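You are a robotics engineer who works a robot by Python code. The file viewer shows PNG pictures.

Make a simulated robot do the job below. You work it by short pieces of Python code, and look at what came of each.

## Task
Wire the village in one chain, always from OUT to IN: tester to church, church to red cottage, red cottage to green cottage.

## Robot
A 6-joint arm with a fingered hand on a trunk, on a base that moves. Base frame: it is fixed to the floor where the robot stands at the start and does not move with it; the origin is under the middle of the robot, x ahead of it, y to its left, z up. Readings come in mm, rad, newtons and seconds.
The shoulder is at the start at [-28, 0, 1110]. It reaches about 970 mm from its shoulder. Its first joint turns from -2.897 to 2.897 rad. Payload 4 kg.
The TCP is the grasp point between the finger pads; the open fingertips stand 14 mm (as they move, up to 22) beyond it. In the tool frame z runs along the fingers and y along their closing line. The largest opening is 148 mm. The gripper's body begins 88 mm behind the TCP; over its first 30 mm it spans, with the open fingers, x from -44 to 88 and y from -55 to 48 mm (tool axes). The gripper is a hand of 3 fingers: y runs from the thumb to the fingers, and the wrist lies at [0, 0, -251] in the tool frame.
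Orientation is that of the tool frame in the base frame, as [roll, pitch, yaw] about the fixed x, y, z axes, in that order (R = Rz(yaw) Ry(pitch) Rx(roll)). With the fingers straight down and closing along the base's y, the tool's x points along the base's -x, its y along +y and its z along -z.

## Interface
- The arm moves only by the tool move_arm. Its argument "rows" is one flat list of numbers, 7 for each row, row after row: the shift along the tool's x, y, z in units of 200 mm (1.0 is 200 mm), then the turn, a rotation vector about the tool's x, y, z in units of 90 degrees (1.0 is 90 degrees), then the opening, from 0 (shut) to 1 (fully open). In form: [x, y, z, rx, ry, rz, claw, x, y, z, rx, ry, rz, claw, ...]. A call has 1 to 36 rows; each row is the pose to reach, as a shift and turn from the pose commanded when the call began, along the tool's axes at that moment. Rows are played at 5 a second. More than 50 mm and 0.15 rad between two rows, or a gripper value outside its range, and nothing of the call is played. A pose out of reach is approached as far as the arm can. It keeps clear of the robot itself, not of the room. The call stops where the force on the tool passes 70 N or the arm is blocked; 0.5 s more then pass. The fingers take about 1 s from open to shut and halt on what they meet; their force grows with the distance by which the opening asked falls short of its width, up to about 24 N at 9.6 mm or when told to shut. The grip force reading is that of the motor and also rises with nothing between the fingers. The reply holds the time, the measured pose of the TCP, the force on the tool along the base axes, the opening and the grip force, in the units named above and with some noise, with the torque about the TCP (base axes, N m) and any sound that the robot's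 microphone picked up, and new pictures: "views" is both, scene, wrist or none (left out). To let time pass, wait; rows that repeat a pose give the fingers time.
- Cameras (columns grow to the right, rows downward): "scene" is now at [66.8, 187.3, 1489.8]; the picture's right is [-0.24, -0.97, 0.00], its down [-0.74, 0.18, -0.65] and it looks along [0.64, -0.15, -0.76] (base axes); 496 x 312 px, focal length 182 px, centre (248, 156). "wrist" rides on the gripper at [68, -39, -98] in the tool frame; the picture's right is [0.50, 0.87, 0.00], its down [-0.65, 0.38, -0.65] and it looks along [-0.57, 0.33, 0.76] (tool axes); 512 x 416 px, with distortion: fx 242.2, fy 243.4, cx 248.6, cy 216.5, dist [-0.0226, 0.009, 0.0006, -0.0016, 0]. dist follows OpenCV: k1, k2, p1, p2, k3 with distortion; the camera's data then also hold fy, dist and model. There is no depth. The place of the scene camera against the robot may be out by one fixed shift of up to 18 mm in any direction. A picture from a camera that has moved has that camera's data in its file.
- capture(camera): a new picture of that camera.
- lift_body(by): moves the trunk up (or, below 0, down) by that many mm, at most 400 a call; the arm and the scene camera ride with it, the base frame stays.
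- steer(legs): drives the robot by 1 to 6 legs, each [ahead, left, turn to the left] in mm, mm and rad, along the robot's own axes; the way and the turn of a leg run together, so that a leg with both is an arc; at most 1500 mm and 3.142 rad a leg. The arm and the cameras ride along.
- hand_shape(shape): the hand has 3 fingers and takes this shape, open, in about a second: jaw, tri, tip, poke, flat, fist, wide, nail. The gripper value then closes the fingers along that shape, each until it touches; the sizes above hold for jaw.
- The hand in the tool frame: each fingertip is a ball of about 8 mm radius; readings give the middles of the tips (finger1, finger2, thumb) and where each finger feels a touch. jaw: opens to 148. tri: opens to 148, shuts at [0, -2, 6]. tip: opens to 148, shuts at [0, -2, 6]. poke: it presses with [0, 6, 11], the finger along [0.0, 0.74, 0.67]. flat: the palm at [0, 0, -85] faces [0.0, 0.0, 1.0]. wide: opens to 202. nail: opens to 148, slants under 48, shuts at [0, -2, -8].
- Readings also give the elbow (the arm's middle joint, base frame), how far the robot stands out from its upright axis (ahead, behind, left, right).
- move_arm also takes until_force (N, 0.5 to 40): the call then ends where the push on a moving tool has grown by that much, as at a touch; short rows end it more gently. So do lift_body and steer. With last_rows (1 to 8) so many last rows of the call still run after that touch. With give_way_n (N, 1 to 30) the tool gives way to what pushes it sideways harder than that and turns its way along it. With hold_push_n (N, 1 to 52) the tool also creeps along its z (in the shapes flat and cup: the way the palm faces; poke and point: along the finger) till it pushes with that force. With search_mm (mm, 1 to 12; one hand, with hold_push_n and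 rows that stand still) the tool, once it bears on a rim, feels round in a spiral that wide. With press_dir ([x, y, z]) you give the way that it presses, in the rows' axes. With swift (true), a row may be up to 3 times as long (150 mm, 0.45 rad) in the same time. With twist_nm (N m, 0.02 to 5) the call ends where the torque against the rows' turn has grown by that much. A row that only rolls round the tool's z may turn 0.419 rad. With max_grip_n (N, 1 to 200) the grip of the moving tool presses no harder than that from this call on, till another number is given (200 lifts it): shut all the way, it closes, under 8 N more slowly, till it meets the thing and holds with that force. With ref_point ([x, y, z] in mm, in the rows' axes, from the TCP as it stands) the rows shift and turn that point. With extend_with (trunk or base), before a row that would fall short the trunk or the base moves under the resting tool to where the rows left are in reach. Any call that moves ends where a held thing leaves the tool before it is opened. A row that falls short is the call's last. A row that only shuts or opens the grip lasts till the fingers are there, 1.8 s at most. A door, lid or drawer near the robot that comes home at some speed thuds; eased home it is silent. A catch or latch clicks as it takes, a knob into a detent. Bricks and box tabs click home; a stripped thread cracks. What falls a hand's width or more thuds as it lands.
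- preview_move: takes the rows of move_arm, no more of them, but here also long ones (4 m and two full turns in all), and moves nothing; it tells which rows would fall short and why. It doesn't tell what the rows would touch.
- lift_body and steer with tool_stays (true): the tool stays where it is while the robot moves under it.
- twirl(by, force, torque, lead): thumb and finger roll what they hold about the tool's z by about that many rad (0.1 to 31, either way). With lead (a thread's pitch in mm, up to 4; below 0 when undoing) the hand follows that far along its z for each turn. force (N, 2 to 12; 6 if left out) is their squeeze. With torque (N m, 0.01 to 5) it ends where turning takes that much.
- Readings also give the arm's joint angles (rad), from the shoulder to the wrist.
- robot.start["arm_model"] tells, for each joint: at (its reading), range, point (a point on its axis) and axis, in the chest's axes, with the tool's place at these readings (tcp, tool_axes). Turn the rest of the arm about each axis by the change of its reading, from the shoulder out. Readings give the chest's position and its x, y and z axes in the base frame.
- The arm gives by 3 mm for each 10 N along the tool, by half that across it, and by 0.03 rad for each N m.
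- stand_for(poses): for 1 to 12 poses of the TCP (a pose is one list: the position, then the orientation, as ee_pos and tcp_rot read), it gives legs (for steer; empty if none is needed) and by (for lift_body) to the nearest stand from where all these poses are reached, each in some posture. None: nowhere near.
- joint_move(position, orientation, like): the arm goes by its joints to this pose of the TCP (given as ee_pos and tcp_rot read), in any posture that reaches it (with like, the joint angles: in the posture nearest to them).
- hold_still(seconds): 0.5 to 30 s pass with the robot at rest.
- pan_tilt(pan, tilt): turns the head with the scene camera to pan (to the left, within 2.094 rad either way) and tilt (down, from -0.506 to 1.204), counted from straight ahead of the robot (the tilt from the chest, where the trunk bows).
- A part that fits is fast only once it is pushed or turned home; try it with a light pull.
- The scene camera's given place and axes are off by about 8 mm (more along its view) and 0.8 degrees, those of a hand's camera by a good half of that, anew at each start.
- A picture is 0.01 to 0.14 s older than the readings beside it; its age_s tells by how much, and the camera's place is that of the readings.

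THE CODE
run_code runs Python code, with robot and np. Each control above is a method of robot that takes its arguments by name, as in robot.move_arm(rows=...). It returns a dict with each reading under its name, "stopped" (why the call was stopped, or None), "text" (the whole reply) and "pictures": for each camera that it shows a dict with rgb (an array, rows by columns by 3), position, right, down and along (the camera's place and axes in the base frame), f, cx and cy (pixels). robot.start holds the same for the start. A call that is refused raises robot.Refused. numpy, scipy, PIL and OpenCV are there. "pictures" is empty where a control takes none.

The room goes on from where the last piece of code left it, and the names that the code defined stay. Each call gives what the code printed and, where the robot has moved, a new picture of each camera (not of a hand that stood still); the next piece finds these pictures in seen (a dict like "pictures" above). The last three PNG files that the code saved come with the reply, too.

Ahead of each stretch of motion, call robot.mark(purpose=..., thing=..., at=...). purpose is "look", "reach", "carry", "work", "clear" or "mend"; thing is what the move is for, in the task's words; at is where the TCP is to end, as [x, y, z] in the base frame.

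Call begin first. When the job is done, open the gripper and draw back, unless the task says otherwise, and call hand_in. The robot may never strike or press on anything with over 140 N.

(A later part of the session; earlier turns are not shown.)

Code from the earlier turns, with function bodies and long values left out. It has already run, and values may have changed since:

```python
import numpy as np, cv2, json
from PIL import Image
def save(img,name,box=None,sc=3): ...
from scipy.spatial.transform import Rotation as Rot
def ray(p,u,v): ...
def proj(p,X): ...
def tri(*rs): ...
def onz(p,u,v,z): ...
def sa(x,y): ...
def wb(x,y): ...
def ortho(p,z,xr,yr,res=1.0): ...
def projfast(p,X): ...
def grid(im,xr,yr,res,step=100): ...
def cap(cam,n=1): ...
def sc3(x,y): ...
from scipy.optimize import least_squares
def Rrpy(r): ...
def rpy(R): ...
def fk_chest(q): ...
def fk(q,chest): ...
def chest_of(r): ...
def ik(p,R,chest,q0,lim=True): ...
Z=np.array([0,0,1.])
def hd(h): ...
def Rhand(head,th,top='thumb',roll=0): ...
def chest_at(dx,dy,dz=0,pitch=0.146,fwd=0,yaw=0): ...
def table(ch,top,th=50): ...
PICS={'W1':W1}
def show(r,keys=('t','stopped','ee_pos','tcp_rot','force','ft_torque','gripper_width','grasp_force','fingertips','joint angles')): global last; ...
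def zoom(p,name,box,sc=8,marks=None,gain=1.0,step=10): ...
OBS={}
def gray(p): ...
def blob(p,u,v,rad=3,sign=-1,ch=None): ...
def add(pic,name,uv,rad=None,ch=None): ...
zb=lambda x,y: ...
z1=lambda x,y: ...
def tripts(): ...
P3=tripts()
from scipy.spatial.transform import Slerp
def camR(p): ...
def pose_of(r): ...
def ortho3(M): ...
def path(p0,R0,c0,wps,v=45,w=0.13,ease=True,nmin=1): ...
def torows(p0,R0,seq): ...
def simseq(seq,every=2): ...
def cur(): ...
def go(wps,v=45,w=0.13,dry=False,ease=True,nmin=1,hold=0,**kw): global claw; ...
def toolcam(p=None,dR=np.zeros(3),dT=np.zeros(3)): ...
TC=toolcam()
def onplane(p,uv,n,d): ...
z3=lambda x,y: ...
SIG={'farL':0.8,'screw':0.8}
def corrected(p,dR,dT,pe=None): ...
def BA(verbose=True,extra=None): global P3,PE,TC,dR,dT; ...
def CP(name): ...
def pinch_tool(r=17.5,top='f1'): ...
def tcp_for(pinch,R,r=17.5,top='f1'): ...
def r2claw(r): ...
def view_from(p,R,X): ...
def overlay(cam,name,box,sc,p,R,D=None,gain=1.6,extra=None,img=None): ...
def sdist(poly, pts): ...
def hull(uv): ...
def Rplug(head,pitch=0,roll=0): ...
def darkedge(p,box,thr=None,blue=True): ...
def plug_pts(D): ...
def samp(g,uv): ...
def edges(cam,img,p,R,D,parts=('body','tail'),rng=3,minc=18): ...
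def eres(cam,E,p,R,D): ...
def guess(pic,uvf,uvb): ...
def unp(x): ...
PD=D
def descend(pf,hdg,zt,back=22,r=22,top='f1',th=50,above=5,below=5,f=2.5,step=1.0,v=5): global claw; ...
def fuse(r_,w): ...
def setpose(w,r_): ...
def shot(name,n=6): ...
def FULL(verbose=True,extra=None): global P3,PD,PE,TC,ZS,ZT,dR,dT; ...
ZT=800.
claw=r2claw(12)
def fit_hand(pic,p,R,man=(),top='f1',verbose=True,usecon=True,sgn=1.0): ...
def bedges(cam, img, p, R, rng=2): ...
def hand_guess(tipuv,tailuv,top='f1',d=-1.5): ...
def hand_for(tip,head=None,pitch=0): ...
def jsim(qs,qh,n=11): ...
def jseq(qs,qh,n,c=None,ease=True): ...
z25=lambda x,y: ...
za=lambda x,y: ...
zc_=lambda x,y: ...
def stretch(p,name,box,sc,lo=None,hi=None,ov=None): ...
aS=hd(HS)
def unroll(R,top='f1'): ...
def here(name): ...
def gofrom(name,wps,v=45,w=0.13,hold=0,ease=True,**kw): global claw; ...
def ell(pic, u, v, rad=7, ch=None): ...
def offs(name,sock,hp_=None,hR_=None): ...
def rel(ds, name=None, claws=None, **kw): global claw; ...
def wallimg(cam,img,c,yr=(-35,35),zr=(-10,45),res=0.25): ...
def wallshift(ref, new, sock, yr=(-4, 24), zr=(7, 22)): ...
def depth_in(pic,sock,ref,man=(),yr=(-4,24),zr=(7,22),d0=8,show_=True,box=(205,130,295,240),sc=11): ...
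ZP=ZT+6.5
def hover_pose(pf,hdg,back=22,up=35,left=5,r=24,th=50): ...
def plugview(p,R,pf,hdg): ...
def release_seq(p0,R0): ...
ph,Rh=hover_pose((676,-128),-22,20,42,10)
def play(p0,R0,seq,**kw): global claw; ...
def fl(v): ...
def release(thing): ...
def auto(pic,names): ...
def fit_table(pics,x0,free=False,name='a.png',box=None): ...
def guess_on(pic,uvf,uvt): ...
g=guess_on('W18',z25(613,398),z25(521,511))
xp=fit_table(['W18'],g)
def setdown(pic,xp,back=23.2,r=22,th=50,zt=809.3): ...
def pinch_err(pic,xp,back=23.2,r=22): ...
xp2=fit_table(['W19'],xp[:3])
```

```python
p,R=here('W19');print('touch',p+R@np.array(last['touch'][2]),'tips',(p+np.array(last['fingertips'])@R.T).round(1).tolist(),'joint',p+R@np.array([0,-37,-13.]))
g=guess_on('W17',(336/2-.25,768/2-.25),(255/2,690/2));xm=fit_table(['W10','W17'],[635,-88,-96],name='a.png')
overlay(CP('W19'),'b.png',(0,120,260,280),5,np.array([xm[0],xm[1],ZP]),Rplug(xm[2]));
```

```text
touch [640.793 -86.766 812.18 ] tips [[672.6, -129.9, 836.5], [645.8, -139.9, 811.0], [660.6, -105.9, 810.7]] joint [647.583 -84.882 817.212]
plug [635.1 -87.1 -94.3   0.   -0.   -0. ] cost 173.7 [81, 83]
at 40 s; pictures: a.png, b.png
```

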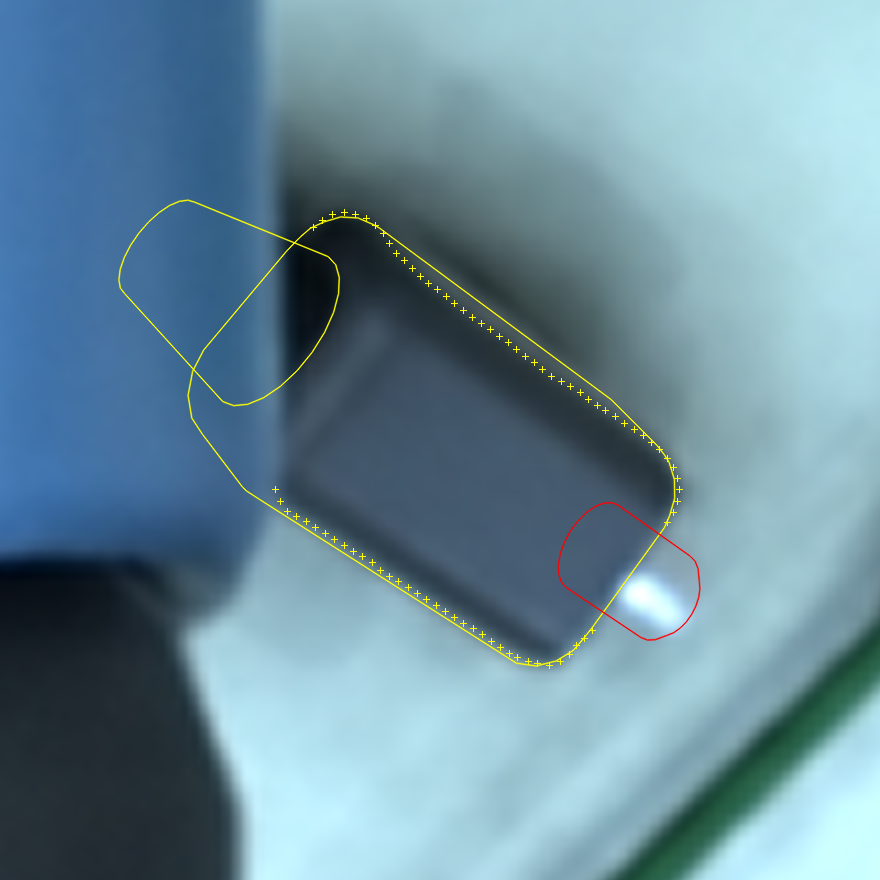

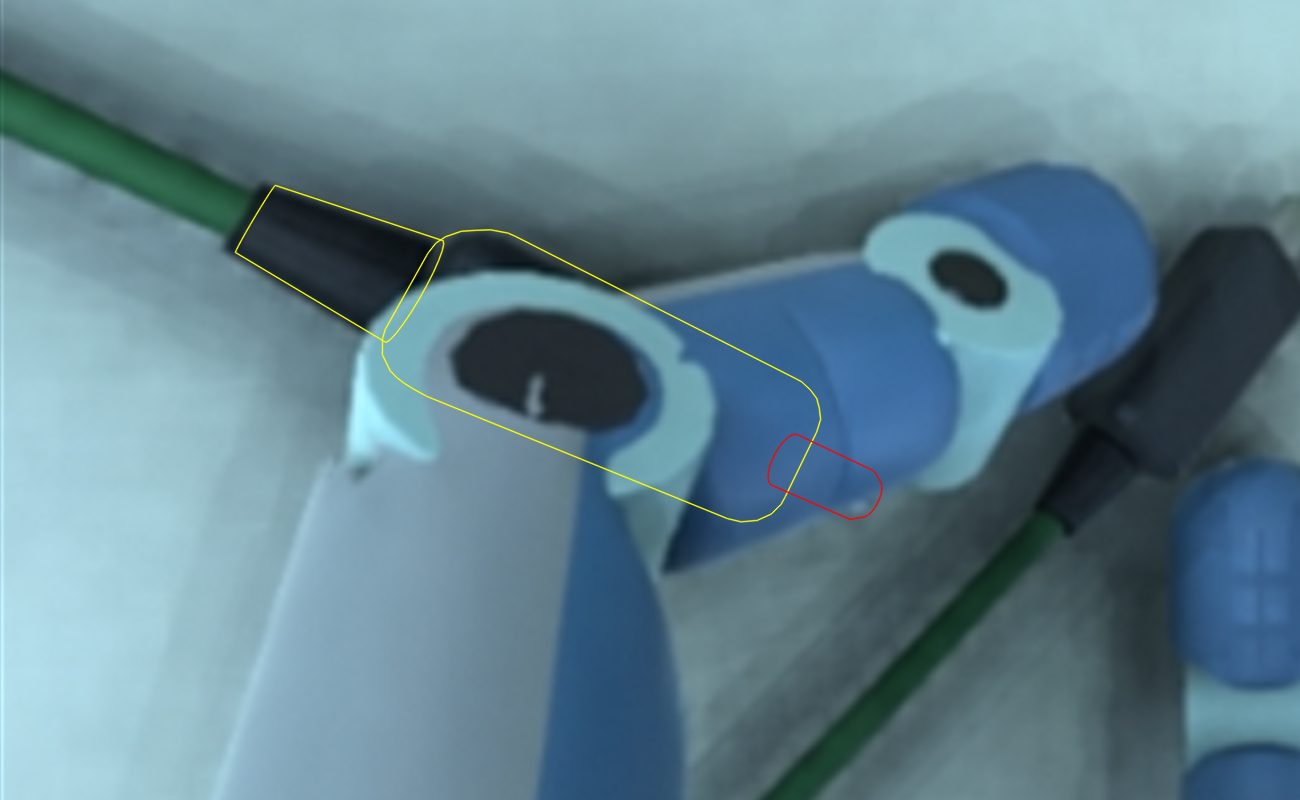

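```python
def close_on(pic,xp,back=23.2,th=50,dh=0,r0=22,press=2.6,zt=809.0):
    p0,R0=here(pic);now=p0+R0@pinch_tool(r0);a=hd(xp[2]);pin=np.array([xp[0],xp[1],zt])-a*back;R1=Rhand(xp[2]+dh,th,'f1')
    sl=Slerp([0,1],Rot.from_matrix([R0,R1]));seq=[]
    for t,r_ in ((.5,r0-.7),(1,20),(1,18.5)):
        R=sl(t).as_matrix();seq.append((tcp_for(now+(pin-now)*t*t,R,r_),R,r2claw(r_)))
    e=tcp_for(pin,R1,18.5)
    seq+=[(e-Z*press*.6,R1,r2claw(15))]+[(e-Z*press,R1,r2claw(12))]*3
    return play(p0,R0,seq)
close_on('W19',xp2,th=45,dh=-1.5)
shot('W20');w=PICS['W20'];p,R=here('W20');print('tips',(p+np.array(last['fingertips'])@R.T).round(1).tolist(),[None if t is None else (p+R@np.array(t)).round(1).tolist() for t in last['touch']])
hp,hR=R.T@(np.array([xp2[0],xp2[1],ZP])-p),R.T@Rplug(xp2[2])
hp,hR,E=fit_hand('W20',hp,hR);overlay(TC,'a.png',(205,145,295,240),11,hp,hR,img=w,extra=[uv for _,uv in E],gain=2.2);
```

```text
t: 42.0
ee_pos: [657.6, -122.0, 818.7]
tcp_rot: [2.673, -0.661, 0.292]
force: [-1.3, -0.4, 5.3]
mean force: [-0.43, -0.56, 4.44]
ft_torque: [-0.01, -0.08, -0.02]
gripper_width: 20.2
grasp_force: 23.7
shape: jaw
fingertips: [[2.7, 2.0, -2.3], [-10.6, 8.0, 3.4], [-0.3, -12.6, 3.5]]
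touch: [[-1.1, -1.0, 6.4], [-7.4, 3.6, 2.8], [-1.7, -9.5, 2.9]]
joint angles: [0.042, 0.661, 0.0, 2.347, 0.347, -0.801, 1.061]
elbow: [461.3, -50.5, 1339.4]
joints allow a turn about the tool's z of: [1.92, -4.014]
trunk travel left (down, up): [-261.0, 56.0]
robot x, y, heading: [194.7, -39.5, -0.0]
stands out: [486.0, 287.0, 350.0, 260.0]
chest position: [133.7, -40.2, 1114.5]
chest axes: [[0.9893, 0.0023, -0.1457], [-0.0024, 1.0, 0.0], [0.1457, 0.0003, 0.9893]]
head pan, tilt: [-0.237, 0.859]
tips [[658.3, -123.3, 822.6], [651.9, -133.5, 812.5], [659.9, -112.0, 811.5]] [[661.1, -123.8, 813.0], [654.0, -128.5, 813.3], [658.4, -115.0, 812.1]]
front [ 4.3  1.7 23. ] tip [10.7  4.5 28.4] lean 38.1 skew -5.1 roll -9.4 pinch in plug [-20.3  -1.    8.9] sd [0.6 0.5 1.4] [1.8 1.5 1.9] cost 13.6 50
at 42 s; pictures: scene, wrist, a.png
```

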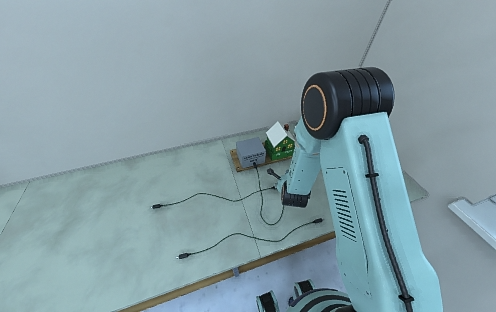

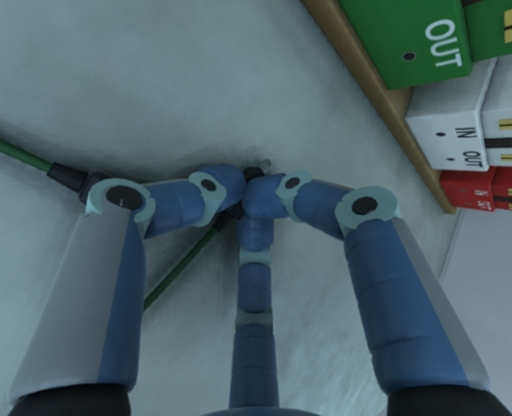

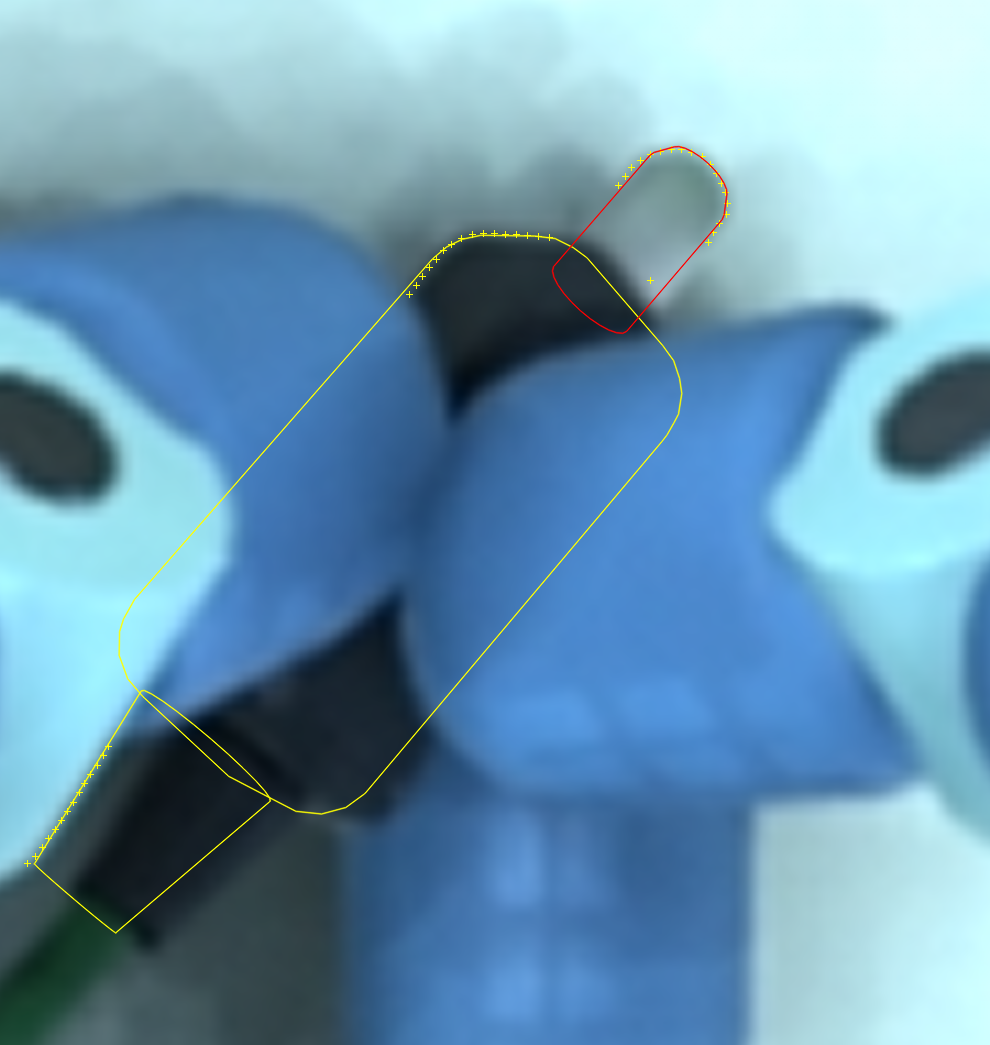

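```python
zoom(PICS['W20'],'b.png',(200,195,260,240),18,gain=4.5)
hp,hR=hand_guess((205+690/11,145+180/11),(205+113/11,145+918/11),d=0)
mt=[('tail',np.array([205+X/11,145+Y/11])) for X,Y in [(72,888),(152,950),(105,820),(140,750),(220,890),(280,835)]]
def edges_nt(*a,**k): return edges0(*a,**dict(k,parts=('body',)))
edges0=edges;edges=edges_nt
hp,hR,E=fit_hand('W20',hp,hR,mt);edges=edges0
p,R=here('W20');print('world front',p+R@hp,'axis',R@hR[:,0])
overlay(TC,'a.png',(205,145,295,240),11,hp,hR,img=PICS['W20'],extra=[uv for _,uv in E],gain=2.2);
```

```text
front [ 4.5  2.  22.9] tip [10.2  4.6 29.1] lean 44.5 skew -4.0 roll -0.6 pinch in plug [-21.4   0.2   6.4] sd [0.2 0.1 0.4] [1.5 1.2 1.7] cost 9.4 45
world front [ 676.133 -129.827  805.889] axis [ 0.947 -0.32   0.013]
at 42 s; pictures: b.png, a.png
```

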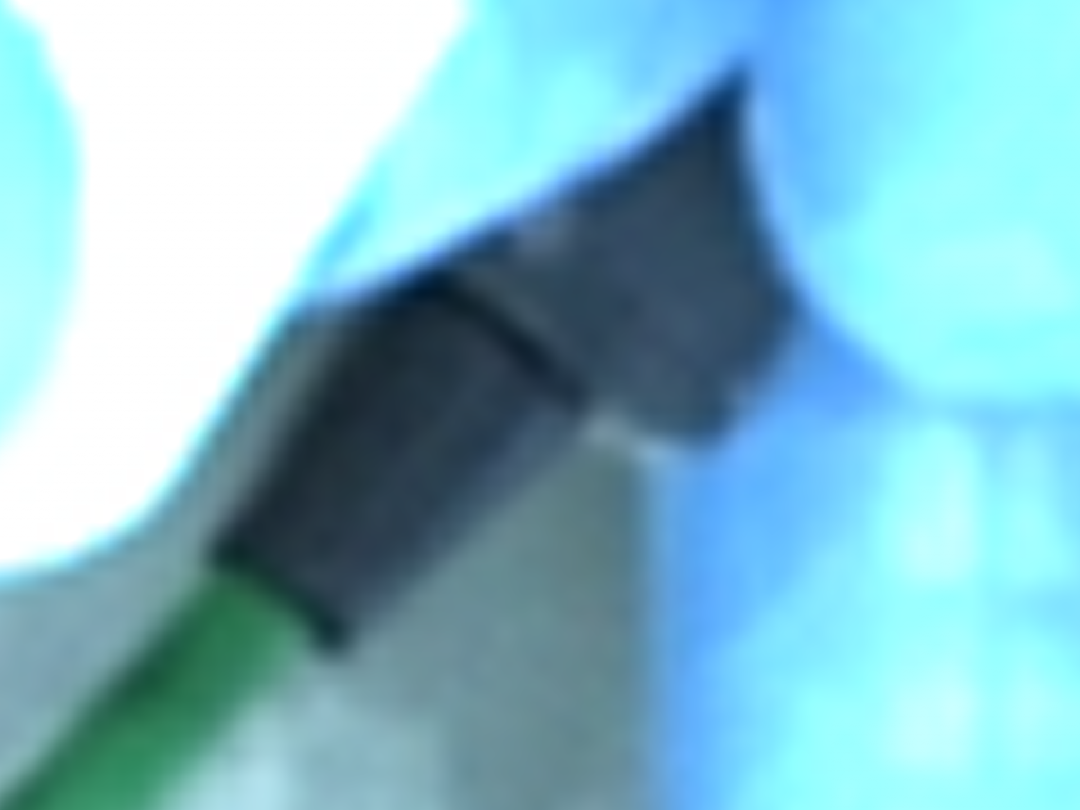

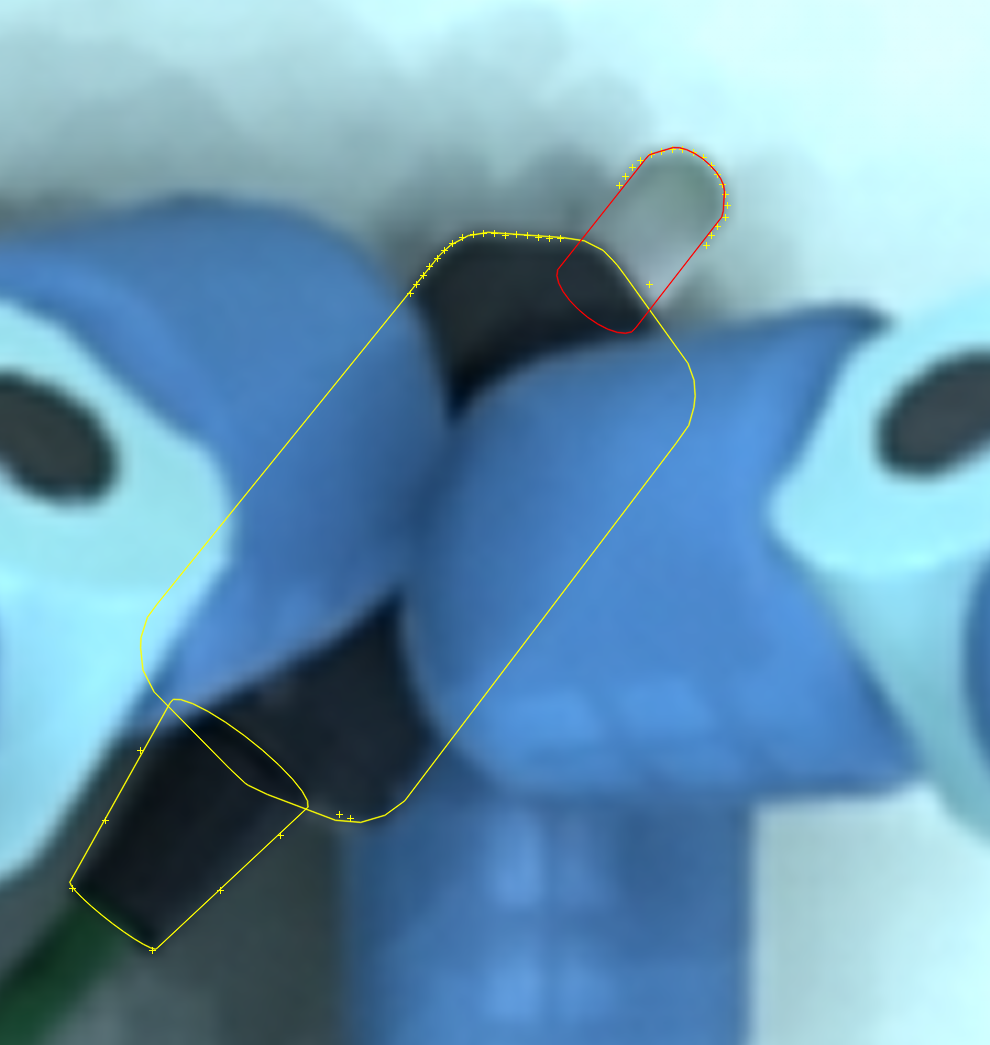

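```python
robot.mark(purpose='carry',thing='plug, to the church IN',at=[750,-284,853])
p0,R0=cur();go([(p0+Z*32,R0,claw)],v=10)
shot('W21');hp,hR,E=fit_hand('W21',hp,hR);overlay(TC,'a.png',(205,145,295,240),11,hp,hR,img=PICS['W21'],extra=[uv for _,uv in E],gain=2.2);
```

```text
t: 43.5
ee_pos: [657.2, -123.1, 847.7]
tcp_rot: [2.677, -0.658, 0.291]
force: [-0.7, 0.2, -0.3]
ft_torque: [0.02, 0.02, -0.02]
gripper_width: 18.1
grasp_force: 16.8
shape: jaw
fingertips: [[2.0, 1.3, -1.2], [-10.2, 7.2, 4.0], [-0.6, -13.4, 4.0]]
touch: [[-3.0, 2.0, 7.3], [-7.5, 2.9, 4.6], [-2.5, -8.8, 4.6]]
joint angles: [0.044, 0.562, 0.0, 2.375, 0.374, -0.728, 1.023]
elbow: [436.6, -47.3, 1369.6]
joints allow a turn about the tool's z of: [1.92, -4.014]
trunk travel left (down, up): [-261.0, 56.0]
robot x, y, heading: [194.7, -39.5, -0.0]
stands out: [485.0, 287.0, 350.0, 260.0]
chest position: [134.1, -40.2, 1114.5]
chest axes: [[0.9893, 0.0023, -0.146], [-0.0024, 1.0, 0.0], [0.146, 0.0003, 0.9893]]
head pan, tilt: [-0.237, 0.859]
front [ 1.5  1.6 26.4] tip [ 6.3  4.  33.4] lean 52.4 skew -2.0 roll -0.3 pinch in plug [-22.8   1.4   7.1] sd [0.3 0.2 0.5] [1.1 1.1 1.7] cost 7.9 75
at 43 s; pictures: scene, wrist, a.png
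```

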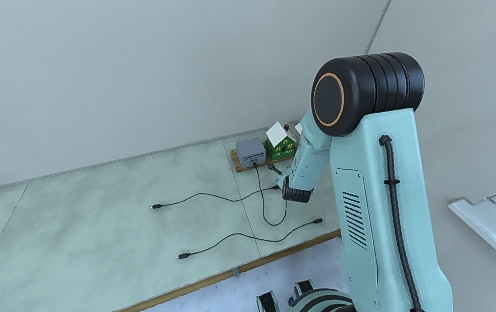

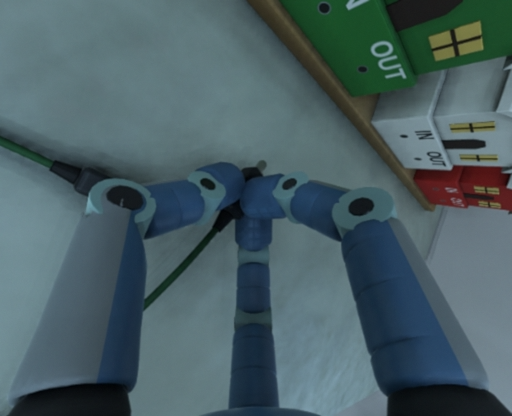

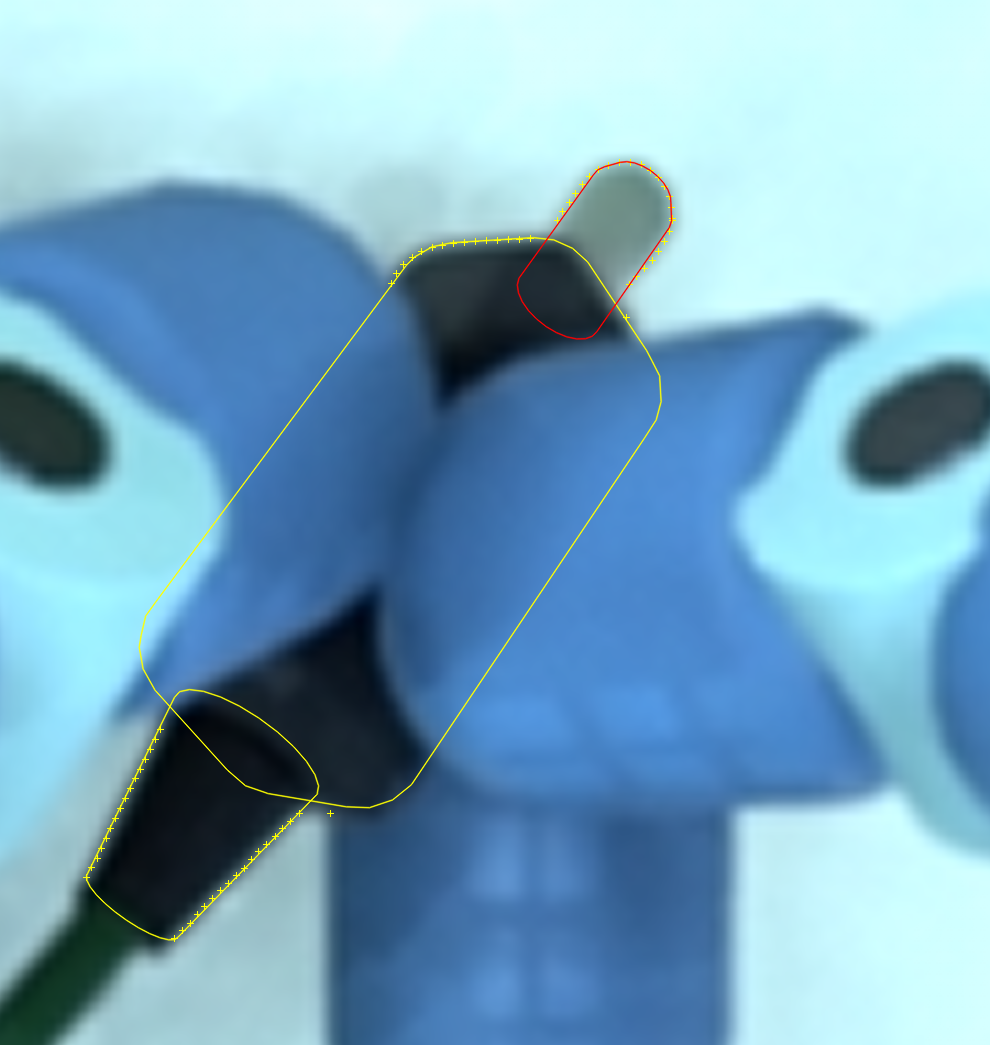

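```python
mt=[('tail',np.array([205+X/11,145+Y/11])) for X,Y in [(75,900),(160,955)]]*2
hp,hR,E=fit_hand('W21',hp,hR,mt);hR=unroll(hR)
zc_=lambda x,y:(360+x/6,y/6)
for n,uv in dict(grWR=zc_(334,357),chWL=zc_(452,763),chWR=zc_(501,922),redWL=zc_(561,1100),redWR=zc_(586,1181),redWT=zc_(770,1153)).items(): add('W18',n,uv)
SIG.update({k:0.5 for k in ('grWR','chWL','chWR','redWL','redWR','redWT','grWL','grWT','chWT')})
FULL(verbose=False)
def carry_to(pic,sock,via,d=9,v=40):
    pT,RT=hand_for(P3[sock]-aS*d)
    gofrom(pic,via+[(hand_for(P3[sock]-aS*(d+16)+Z*5)[0],RT,claw),(pT,RT,claw)],v=v)
pv,Rv=hand_for([725,-235,862],head=-5)
carry_to('W21','chIN',[(pv,Rv,claw)],v=32)
shot('W22');overlay(TC,'a.png',(205,130,295,240),11,hp,hR,img=PICS['W22'],extra=proj(CP('W22'),P3['chIN']),gain=1.7);offs('W22','chIN')
```

```text
front [ 1.8  1.3 25.5] tip [ 6.9  3.7 32.4] lean 51.1 skew -2.9 roll -2.3 pinch in plug [-22.   1.   7.] sd [0.2 0.2 0.5] [1.1 1.1 1.6] cost 17.7 81
dR [-0.0069, 0.0023, -0.0023] [0.0014, 0.0012, 0.0015] dT [-5.9   0.84  2.58] [0.51 0.37 0.72] cost 20.1 ZT 799.3 {'L': 29.99, 'W': 12.95, 'H': 12.87, 'rc': 3.41, 'Lb': 8.86, 'rb': 2.47, 'Ls': 9.72, 'rs0': 4.13, 'rs1': 2.57}
farL [801.3 379.1  83.2]
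farR [ 736.6 -157.9  -96.6]
nearR [ 453.9 -190.4  -90.7]
chIN [ 788.8 -282.2  837.5] [0.7 0.7 0.7]
chOUT [ 792.3 -336.   837.5] [0.8 0.7 0.8]
grIN [ 779.2 -127.5  837.4] [0.6 0.5 0.7]
grOUT [ 782.6 -181.4  837.4] [0.6 0.6 0.7]
tester [771.6  -4.8 837.6] [0.6 0.4 0.8]
t: 45.8
ee_pos: [749.8, -284.3, 850.8]
tcp_rot: [2.585, -0.738, 0.748]
force: [0.1, 0.1, 0.5]
ft_torque: [-0.01, -0.01, 0.0]
gripper_width: 18.3
grasp_force: 24.2
shape: jaw
fingertips: [[2.1, 1.6, -0.8], [-9.4, 5.7, 2.6], [0.1, -12.9, 2.8]]
touch: [[-1.7, 0.4, 6.6], [-7.3, 2.3, 2.9], [-2.1, -8.9, 2.7]]
joint angles: [0.552, 0.744, 0.0, 1.937, -0.812, -0.675, 1.429]
elbow: [439.9, -189.1, 1322.2]
joints allow a turn about the tool's z of: [1.571, -4.363]
trunk travel left (down, up): [-261.0, 56.0]
robot x, y, heading: [194.7, -39.5, -0.0]
stands out: [572.0, 287.0, 350.0, 301.0]
chest position: [134.1, -40.2, 1114.6]
chest axes: [[0.9893, 0.0023, -0.146], [-0.0023, 1.0, 0.0], [0.146, 0.0003, 0.9893]]
head pan, tilt: [-0.237, 0.859]
tip [ 778.9 -284.   836.6] to socket: ahead 10.0 left 1.2 up 0.8 axis head 3.1 pitch 0.0
at 46 s; pictures: scene, wrist, a.png
```

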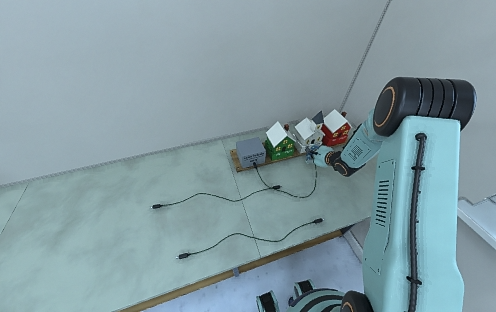

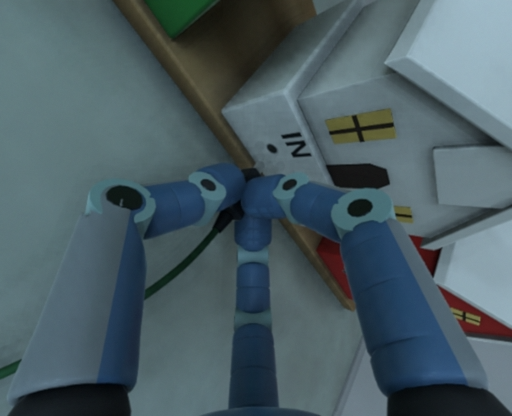

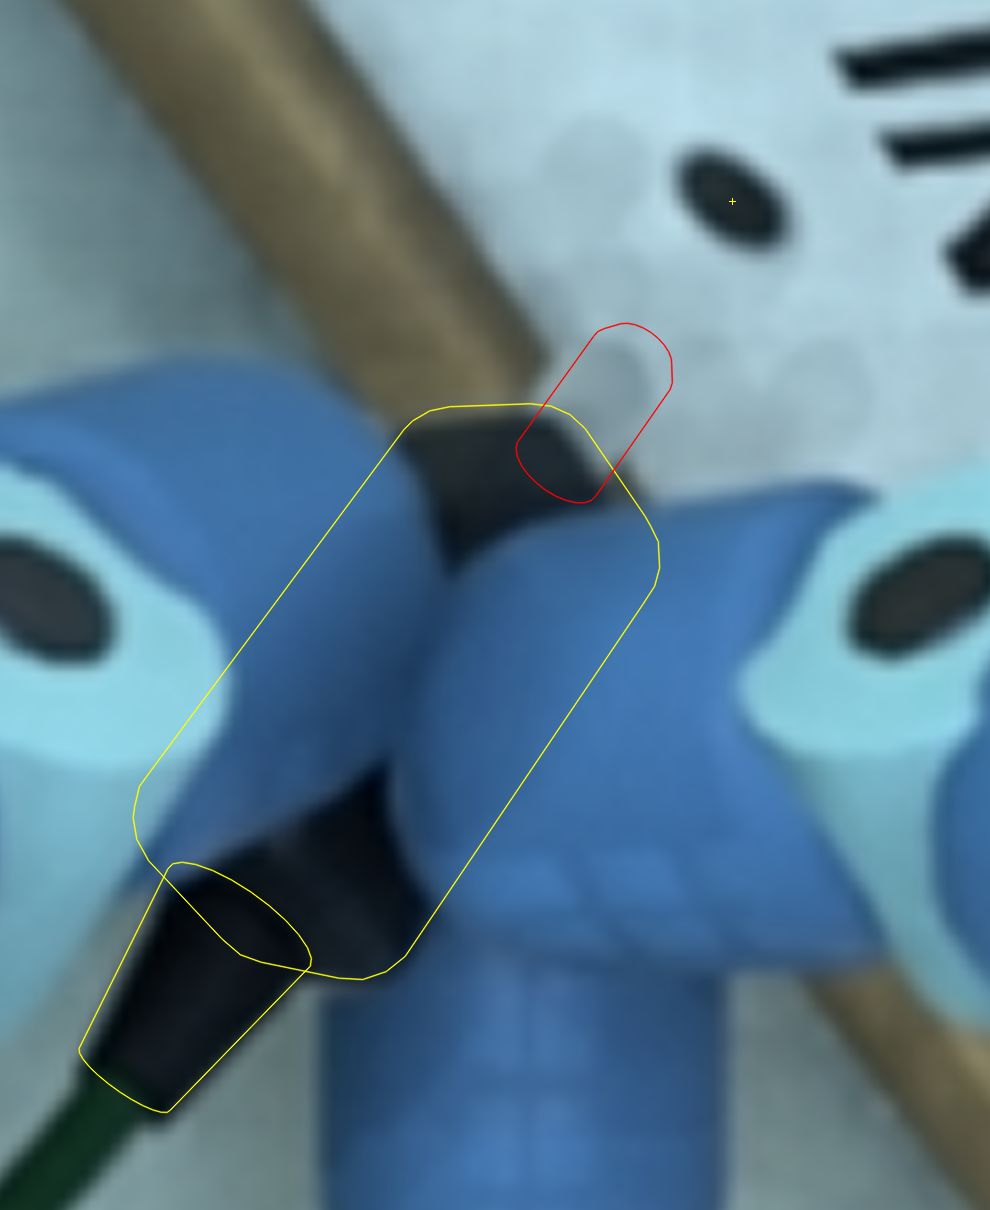

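```python
auto('W22',[('chIN',8,None)]);FULL(verbose=False)
mt=[('tail',np.array([205+X/11,130+Y/11])) for X,Y in [(78,1062),(165,1122)]]
h2,R2,E=fit_hand('W22',hp,hR,mt);offs('W22','chIN',h2,R2)
overlay(TC,'a.png',(205,130,295,240),11,h2,R2,img=PICS['W22'],extra=[uv for _,uv in E],gain=2);
im,q=stretch(PICS['W22'],'b.png',(240,140,280,180),25,np.array([55,65,75]),np.array([110,135,145]))
```

```text
W22 chIN [0.1 0. ]
dR [-0.0069, 0.0023, -0.0024] [0.0014, 0.0012, 0.0014] dT [-5.89  0.83  2.58] [0.47 0.35 0.71] cost 20.1 ZT 799.3 {'L': 29.99, 'W': 12.95, 'H': 12.87, 'rc': 3.41, 'Lb': 8.86, 'rb': 2.47, 'Ls': 9.72, 'rs0': 4.13, 'rs1': 2.57}
farL [801.3 379.1  83.2]
farR [ 736.7 -157.9  -96.6]
nearR [ 453.9 -190.5  -90.7]
chIN [ 788.8 -282.2  837.5] [0.6 0.6 0.7]
chOUT [ 792.3 -336.1  837.5] [0.7 0.7 0.7]
grIN [ 779.2 -127.5  837.4] [0.6 0.5 0.7]
grOUT [ 782.6 -181.4  837.4] [0.6 0.5 0.7]
tester [771.6  -4.8 837.6] [0.6 0.4 0.7]
front [ 0.2  1.3 26.5] tip [ 5.   3.6 33.7] lean 53.6 skew -2.4 roll -3.2 pinch in plug [-23.1   2.3   8.9] sd [0.3 0.2 0.6] [1.2 1.2 1.8] cost 9.9 58
tip [ 778.8 -284.9  834.5] to socket: ahead 10.1 left 2.1 up 3.0 axis head 2.6 pitch -2.5
at 46 s; pictures: a.png, b.png
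```

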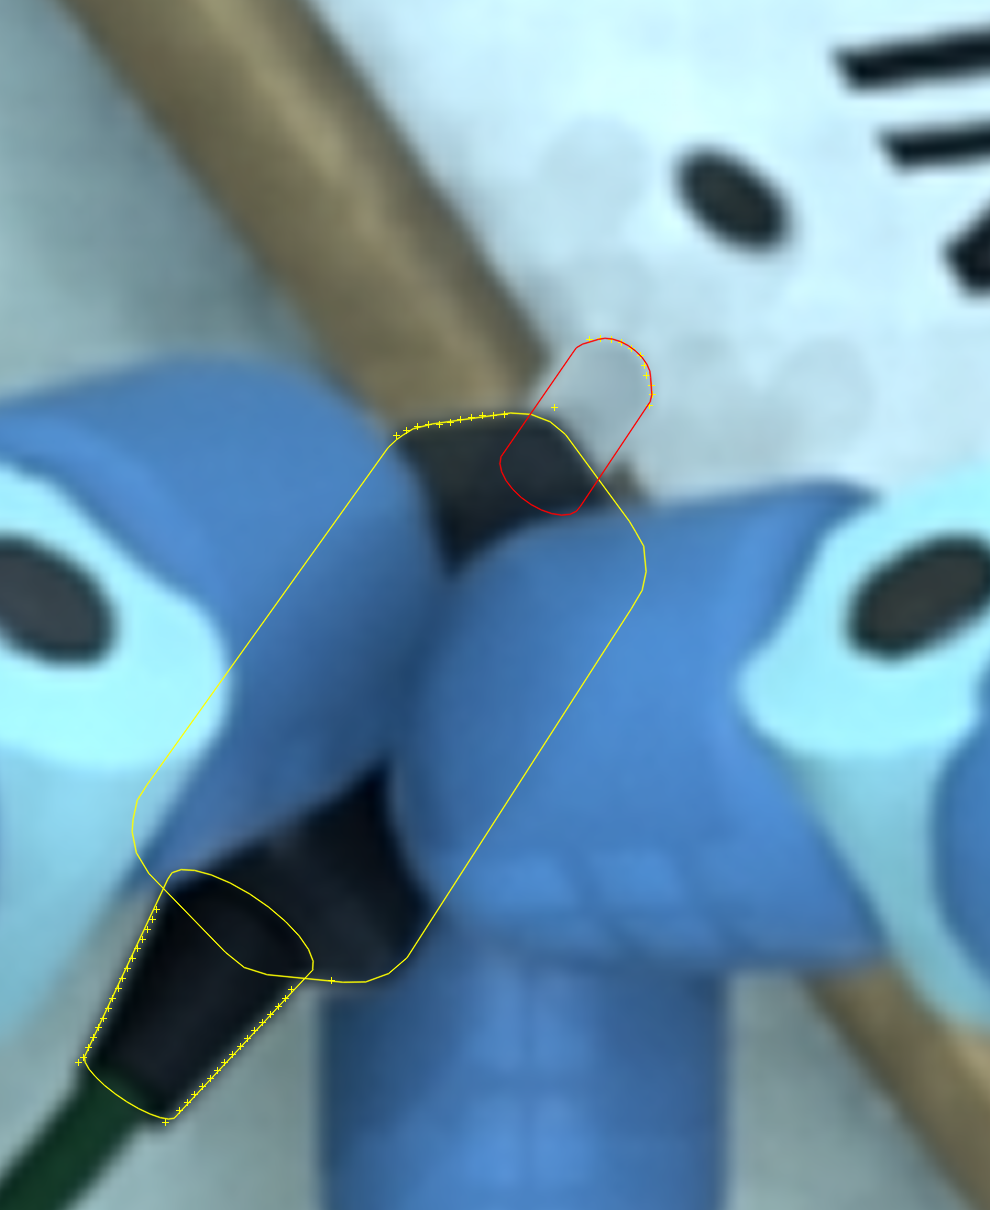

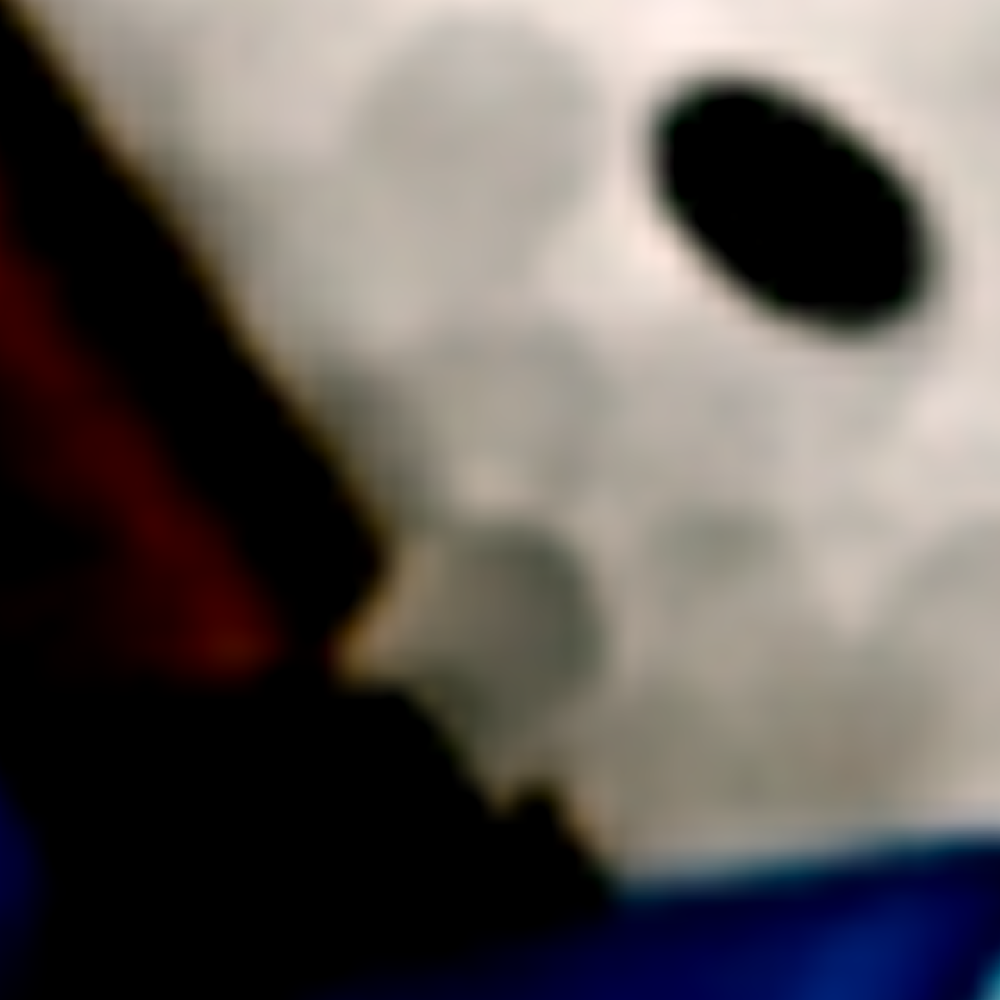

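```python
mb=[('barrel',np.array([240+X/25,140+Y/25])) for X,Y in [(352,640),(398,560),(470,508),(525,790),(585,705)]]
for uc in (True,False):
    h3,R3,E=fit_hand('W22',h2,R2,mt+mb,usecon=uc);offs('W22','chIN',h3,R3)
# same treatment of the first grasp, whose place the insertion confirmed
h4,R4,E=fit_hand('W11',h2,R2,[('tail',np.array([205+X/11,130+Y/11])) for X,Y in [(88,1040),(165,1100)]],usecon=False);offs('W11','tester',h4,R4)
ims=[zoom(PICS[k],None,(205,200,255,245),12,gain=g) for k,g in (('W11',3.5),('W22',4.2))];Image.fromarray(np.hstack(ims)).save('a.png')
ims=[zoom(PICS[k],None,(235,150,285,190),12,gain=g) for k,g in (('W11',2.5),('W22',2.2))];Image.fromarray(np.hstack(ims)).save('b.png')
```

```text
front [ 0.2  1.3 26.6] tip [ 5.   3.5 33.7] lean 53.3 skew -2.7 roll -3.3 pinch in plug [-23.    2.4   9.1] sd [0.3 0.2 0.6] [1.2 1.2 1.8] cost 9.2 62
tip [ 778.9 -284.8  834.4] to socket: ahead 10.1 left 2.0 up 3.1 axis head 3.0 pitch -2.3
front [-0.   1.4 27.1] tip [ 4.9  3.6 34.1] lean 52.6 skew -3.3 roll -3.3 pinch in plug [-23.1   2.8   9.8] sd [0.3 0.2 0.6] [1.3 1.3 2. ] cost 6.6 62
tip [ 779.1 -285.   834.2] to socket: ahead 9.9 left 2.1 up 3.3 axis head 3.5 pitch -1.5
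front [-0.1  1.2 27.5] tip [ 4.2  3.6 34.9] lean 56.0 skew -0.4 roll -1.1 pinch in plug [-22.5   1.4   7.2] sd [0.3 0.2 0.6] [1.1 1.2 1.9] cost 4.0 57
tip [763.7  -6.1 838.6] to socket: ahead 8.0 left 0.9 up -1.0 axis head 3.9 pitch 0.1
at 46 s; pictures: a.png, b.png
```

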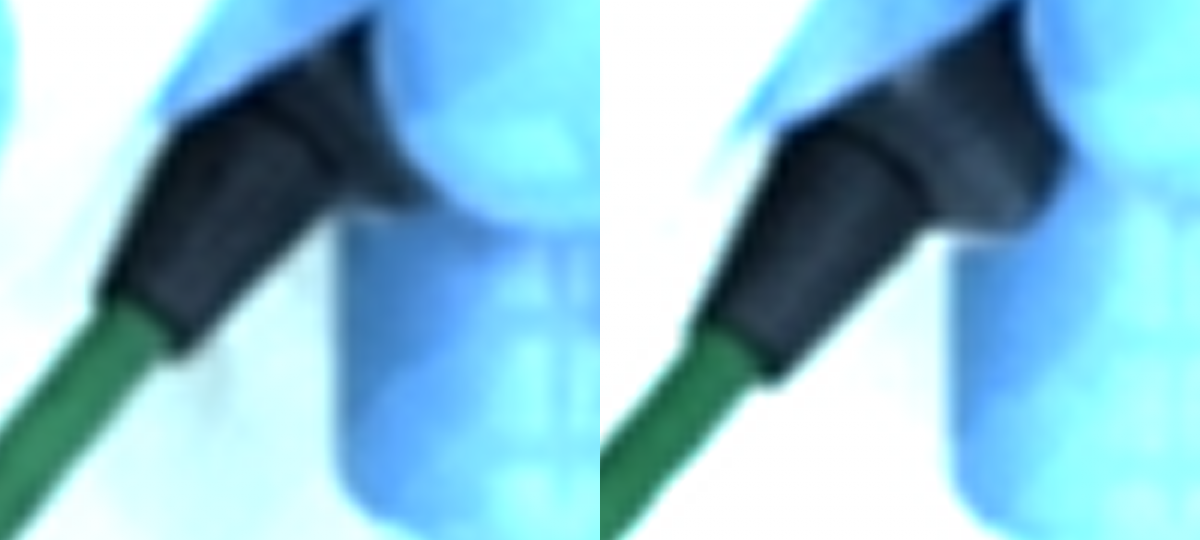

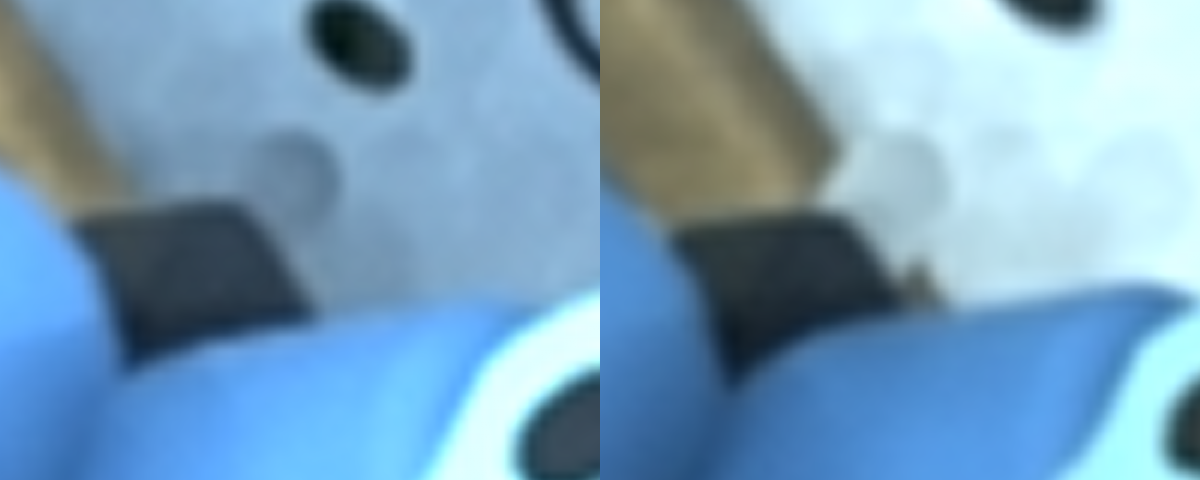

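```python
def ease_in(pic,sock,bias=np.zeros(3),f=4,depth=8.5):
    p0,R0=here(pic);tipt=hp+hR[:,0]*PD['Lb'];tip=p0+R0@tipt;ax=R0@hR[:,0]
    rv=np.cross(ax,aS);R1=Rot.from_rotvec(rv).as_matrix()@R0;c=P3[sock]+bias;d0=(c-tip)@aS;lat=(c-tip)-aS*d0
    seq=[]
    ds=[d0*.15,d0*.35,d0-4.5,d0-2.8]+list(np.arange(d0-1.5,d0+depth,1.2))
    for i,d in enumerate(ds):
        t=min(1,(i+1)/3);R=Rot.from_rotvec(rv*t).as_matrix()@R0;seq.append((tip+aS*d+lat*t-R@tipt,R,claw))
    robot.mark(purpose='work',thing='plug into '+SN[sock],at=fl(c+aS*9-R1@tipt))
    return play(p0,R0,seq,until_force=f)
SN=dict(chIN='the church IN',chOUT='the church OUT',redIN='the red cottage IN',redOUT='the red cottage OUT',grIN='the green cottage IN')
hp,hR=h2+(TC['position']-h2)/np.linalg.norm(TC['position']-h2)*0.35,unroll(R2)
ease_in('W22','chIN');shot('W23');offs('W23','chIN')
overlay(TC,'a.png',(205,130,295,240),11,hp,hR,img=PICS['W23'],extra=proj(CP('W23'),P3['chIN']),gain=2);zoom(PICS['W23'],'b.png',(235,140,285,190),20,gain=2);
```

```text
t: 48.8
ee_pos: [762.9, -283.1, 851.8]
tcp_rot: [2.545, -0.776, 0.8]
force: [-0.7, -0.8, -0.9]
ft_torque: [-0.02, 0.02, -0.02]
gripper_width: 18.3
grasp_force: 24.3
shape: jaw
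fingertips: [[2.5, 1.1, -1.7], [-9.4, 5.7, 2.6], [0.1, -12.9, 2.8]]
touch: [[-2.2, 0.4, 6.4], [-8.3, 2.0, 3.8], [-2.2, -9.5, 3.2]]
joint angles: [0.548, 0.773, 0.0, 1.902, -0.81, -0.723, 1.422]
elbow: [442.8, -190.2, 1309.7]
joints allow a turn about the tool's z of: [1.571, -4.363]
trunk travel left (down, up): [-261.0, 56.0]
robot x, y, heading: [194.7, -39.5, -0.0]
stands out: [585.0, 287.0, 350.0, 302.0]
chest position: [134.1, -40.2, 1114.5]
chest axes: [[0.9893, 0.0024, -0.146], [-0.0025, 1.0, 0.0001], [0.146, 0.0003, 0.9893]]
head pan, tilt: [-0.237, 0.859]
stopped in row 13: the force on the tool changed by as much as was asked; the commanded pose now lies on the row's line, as far along as the tool got
tip [ 793.7 -282.2  837.7] to socket: ahead -4.9 left 0.3 up -0.2 axis head 3.9 pitch 0.2
at 49 s; pictures: scene, wrist, a.png, b.png
```

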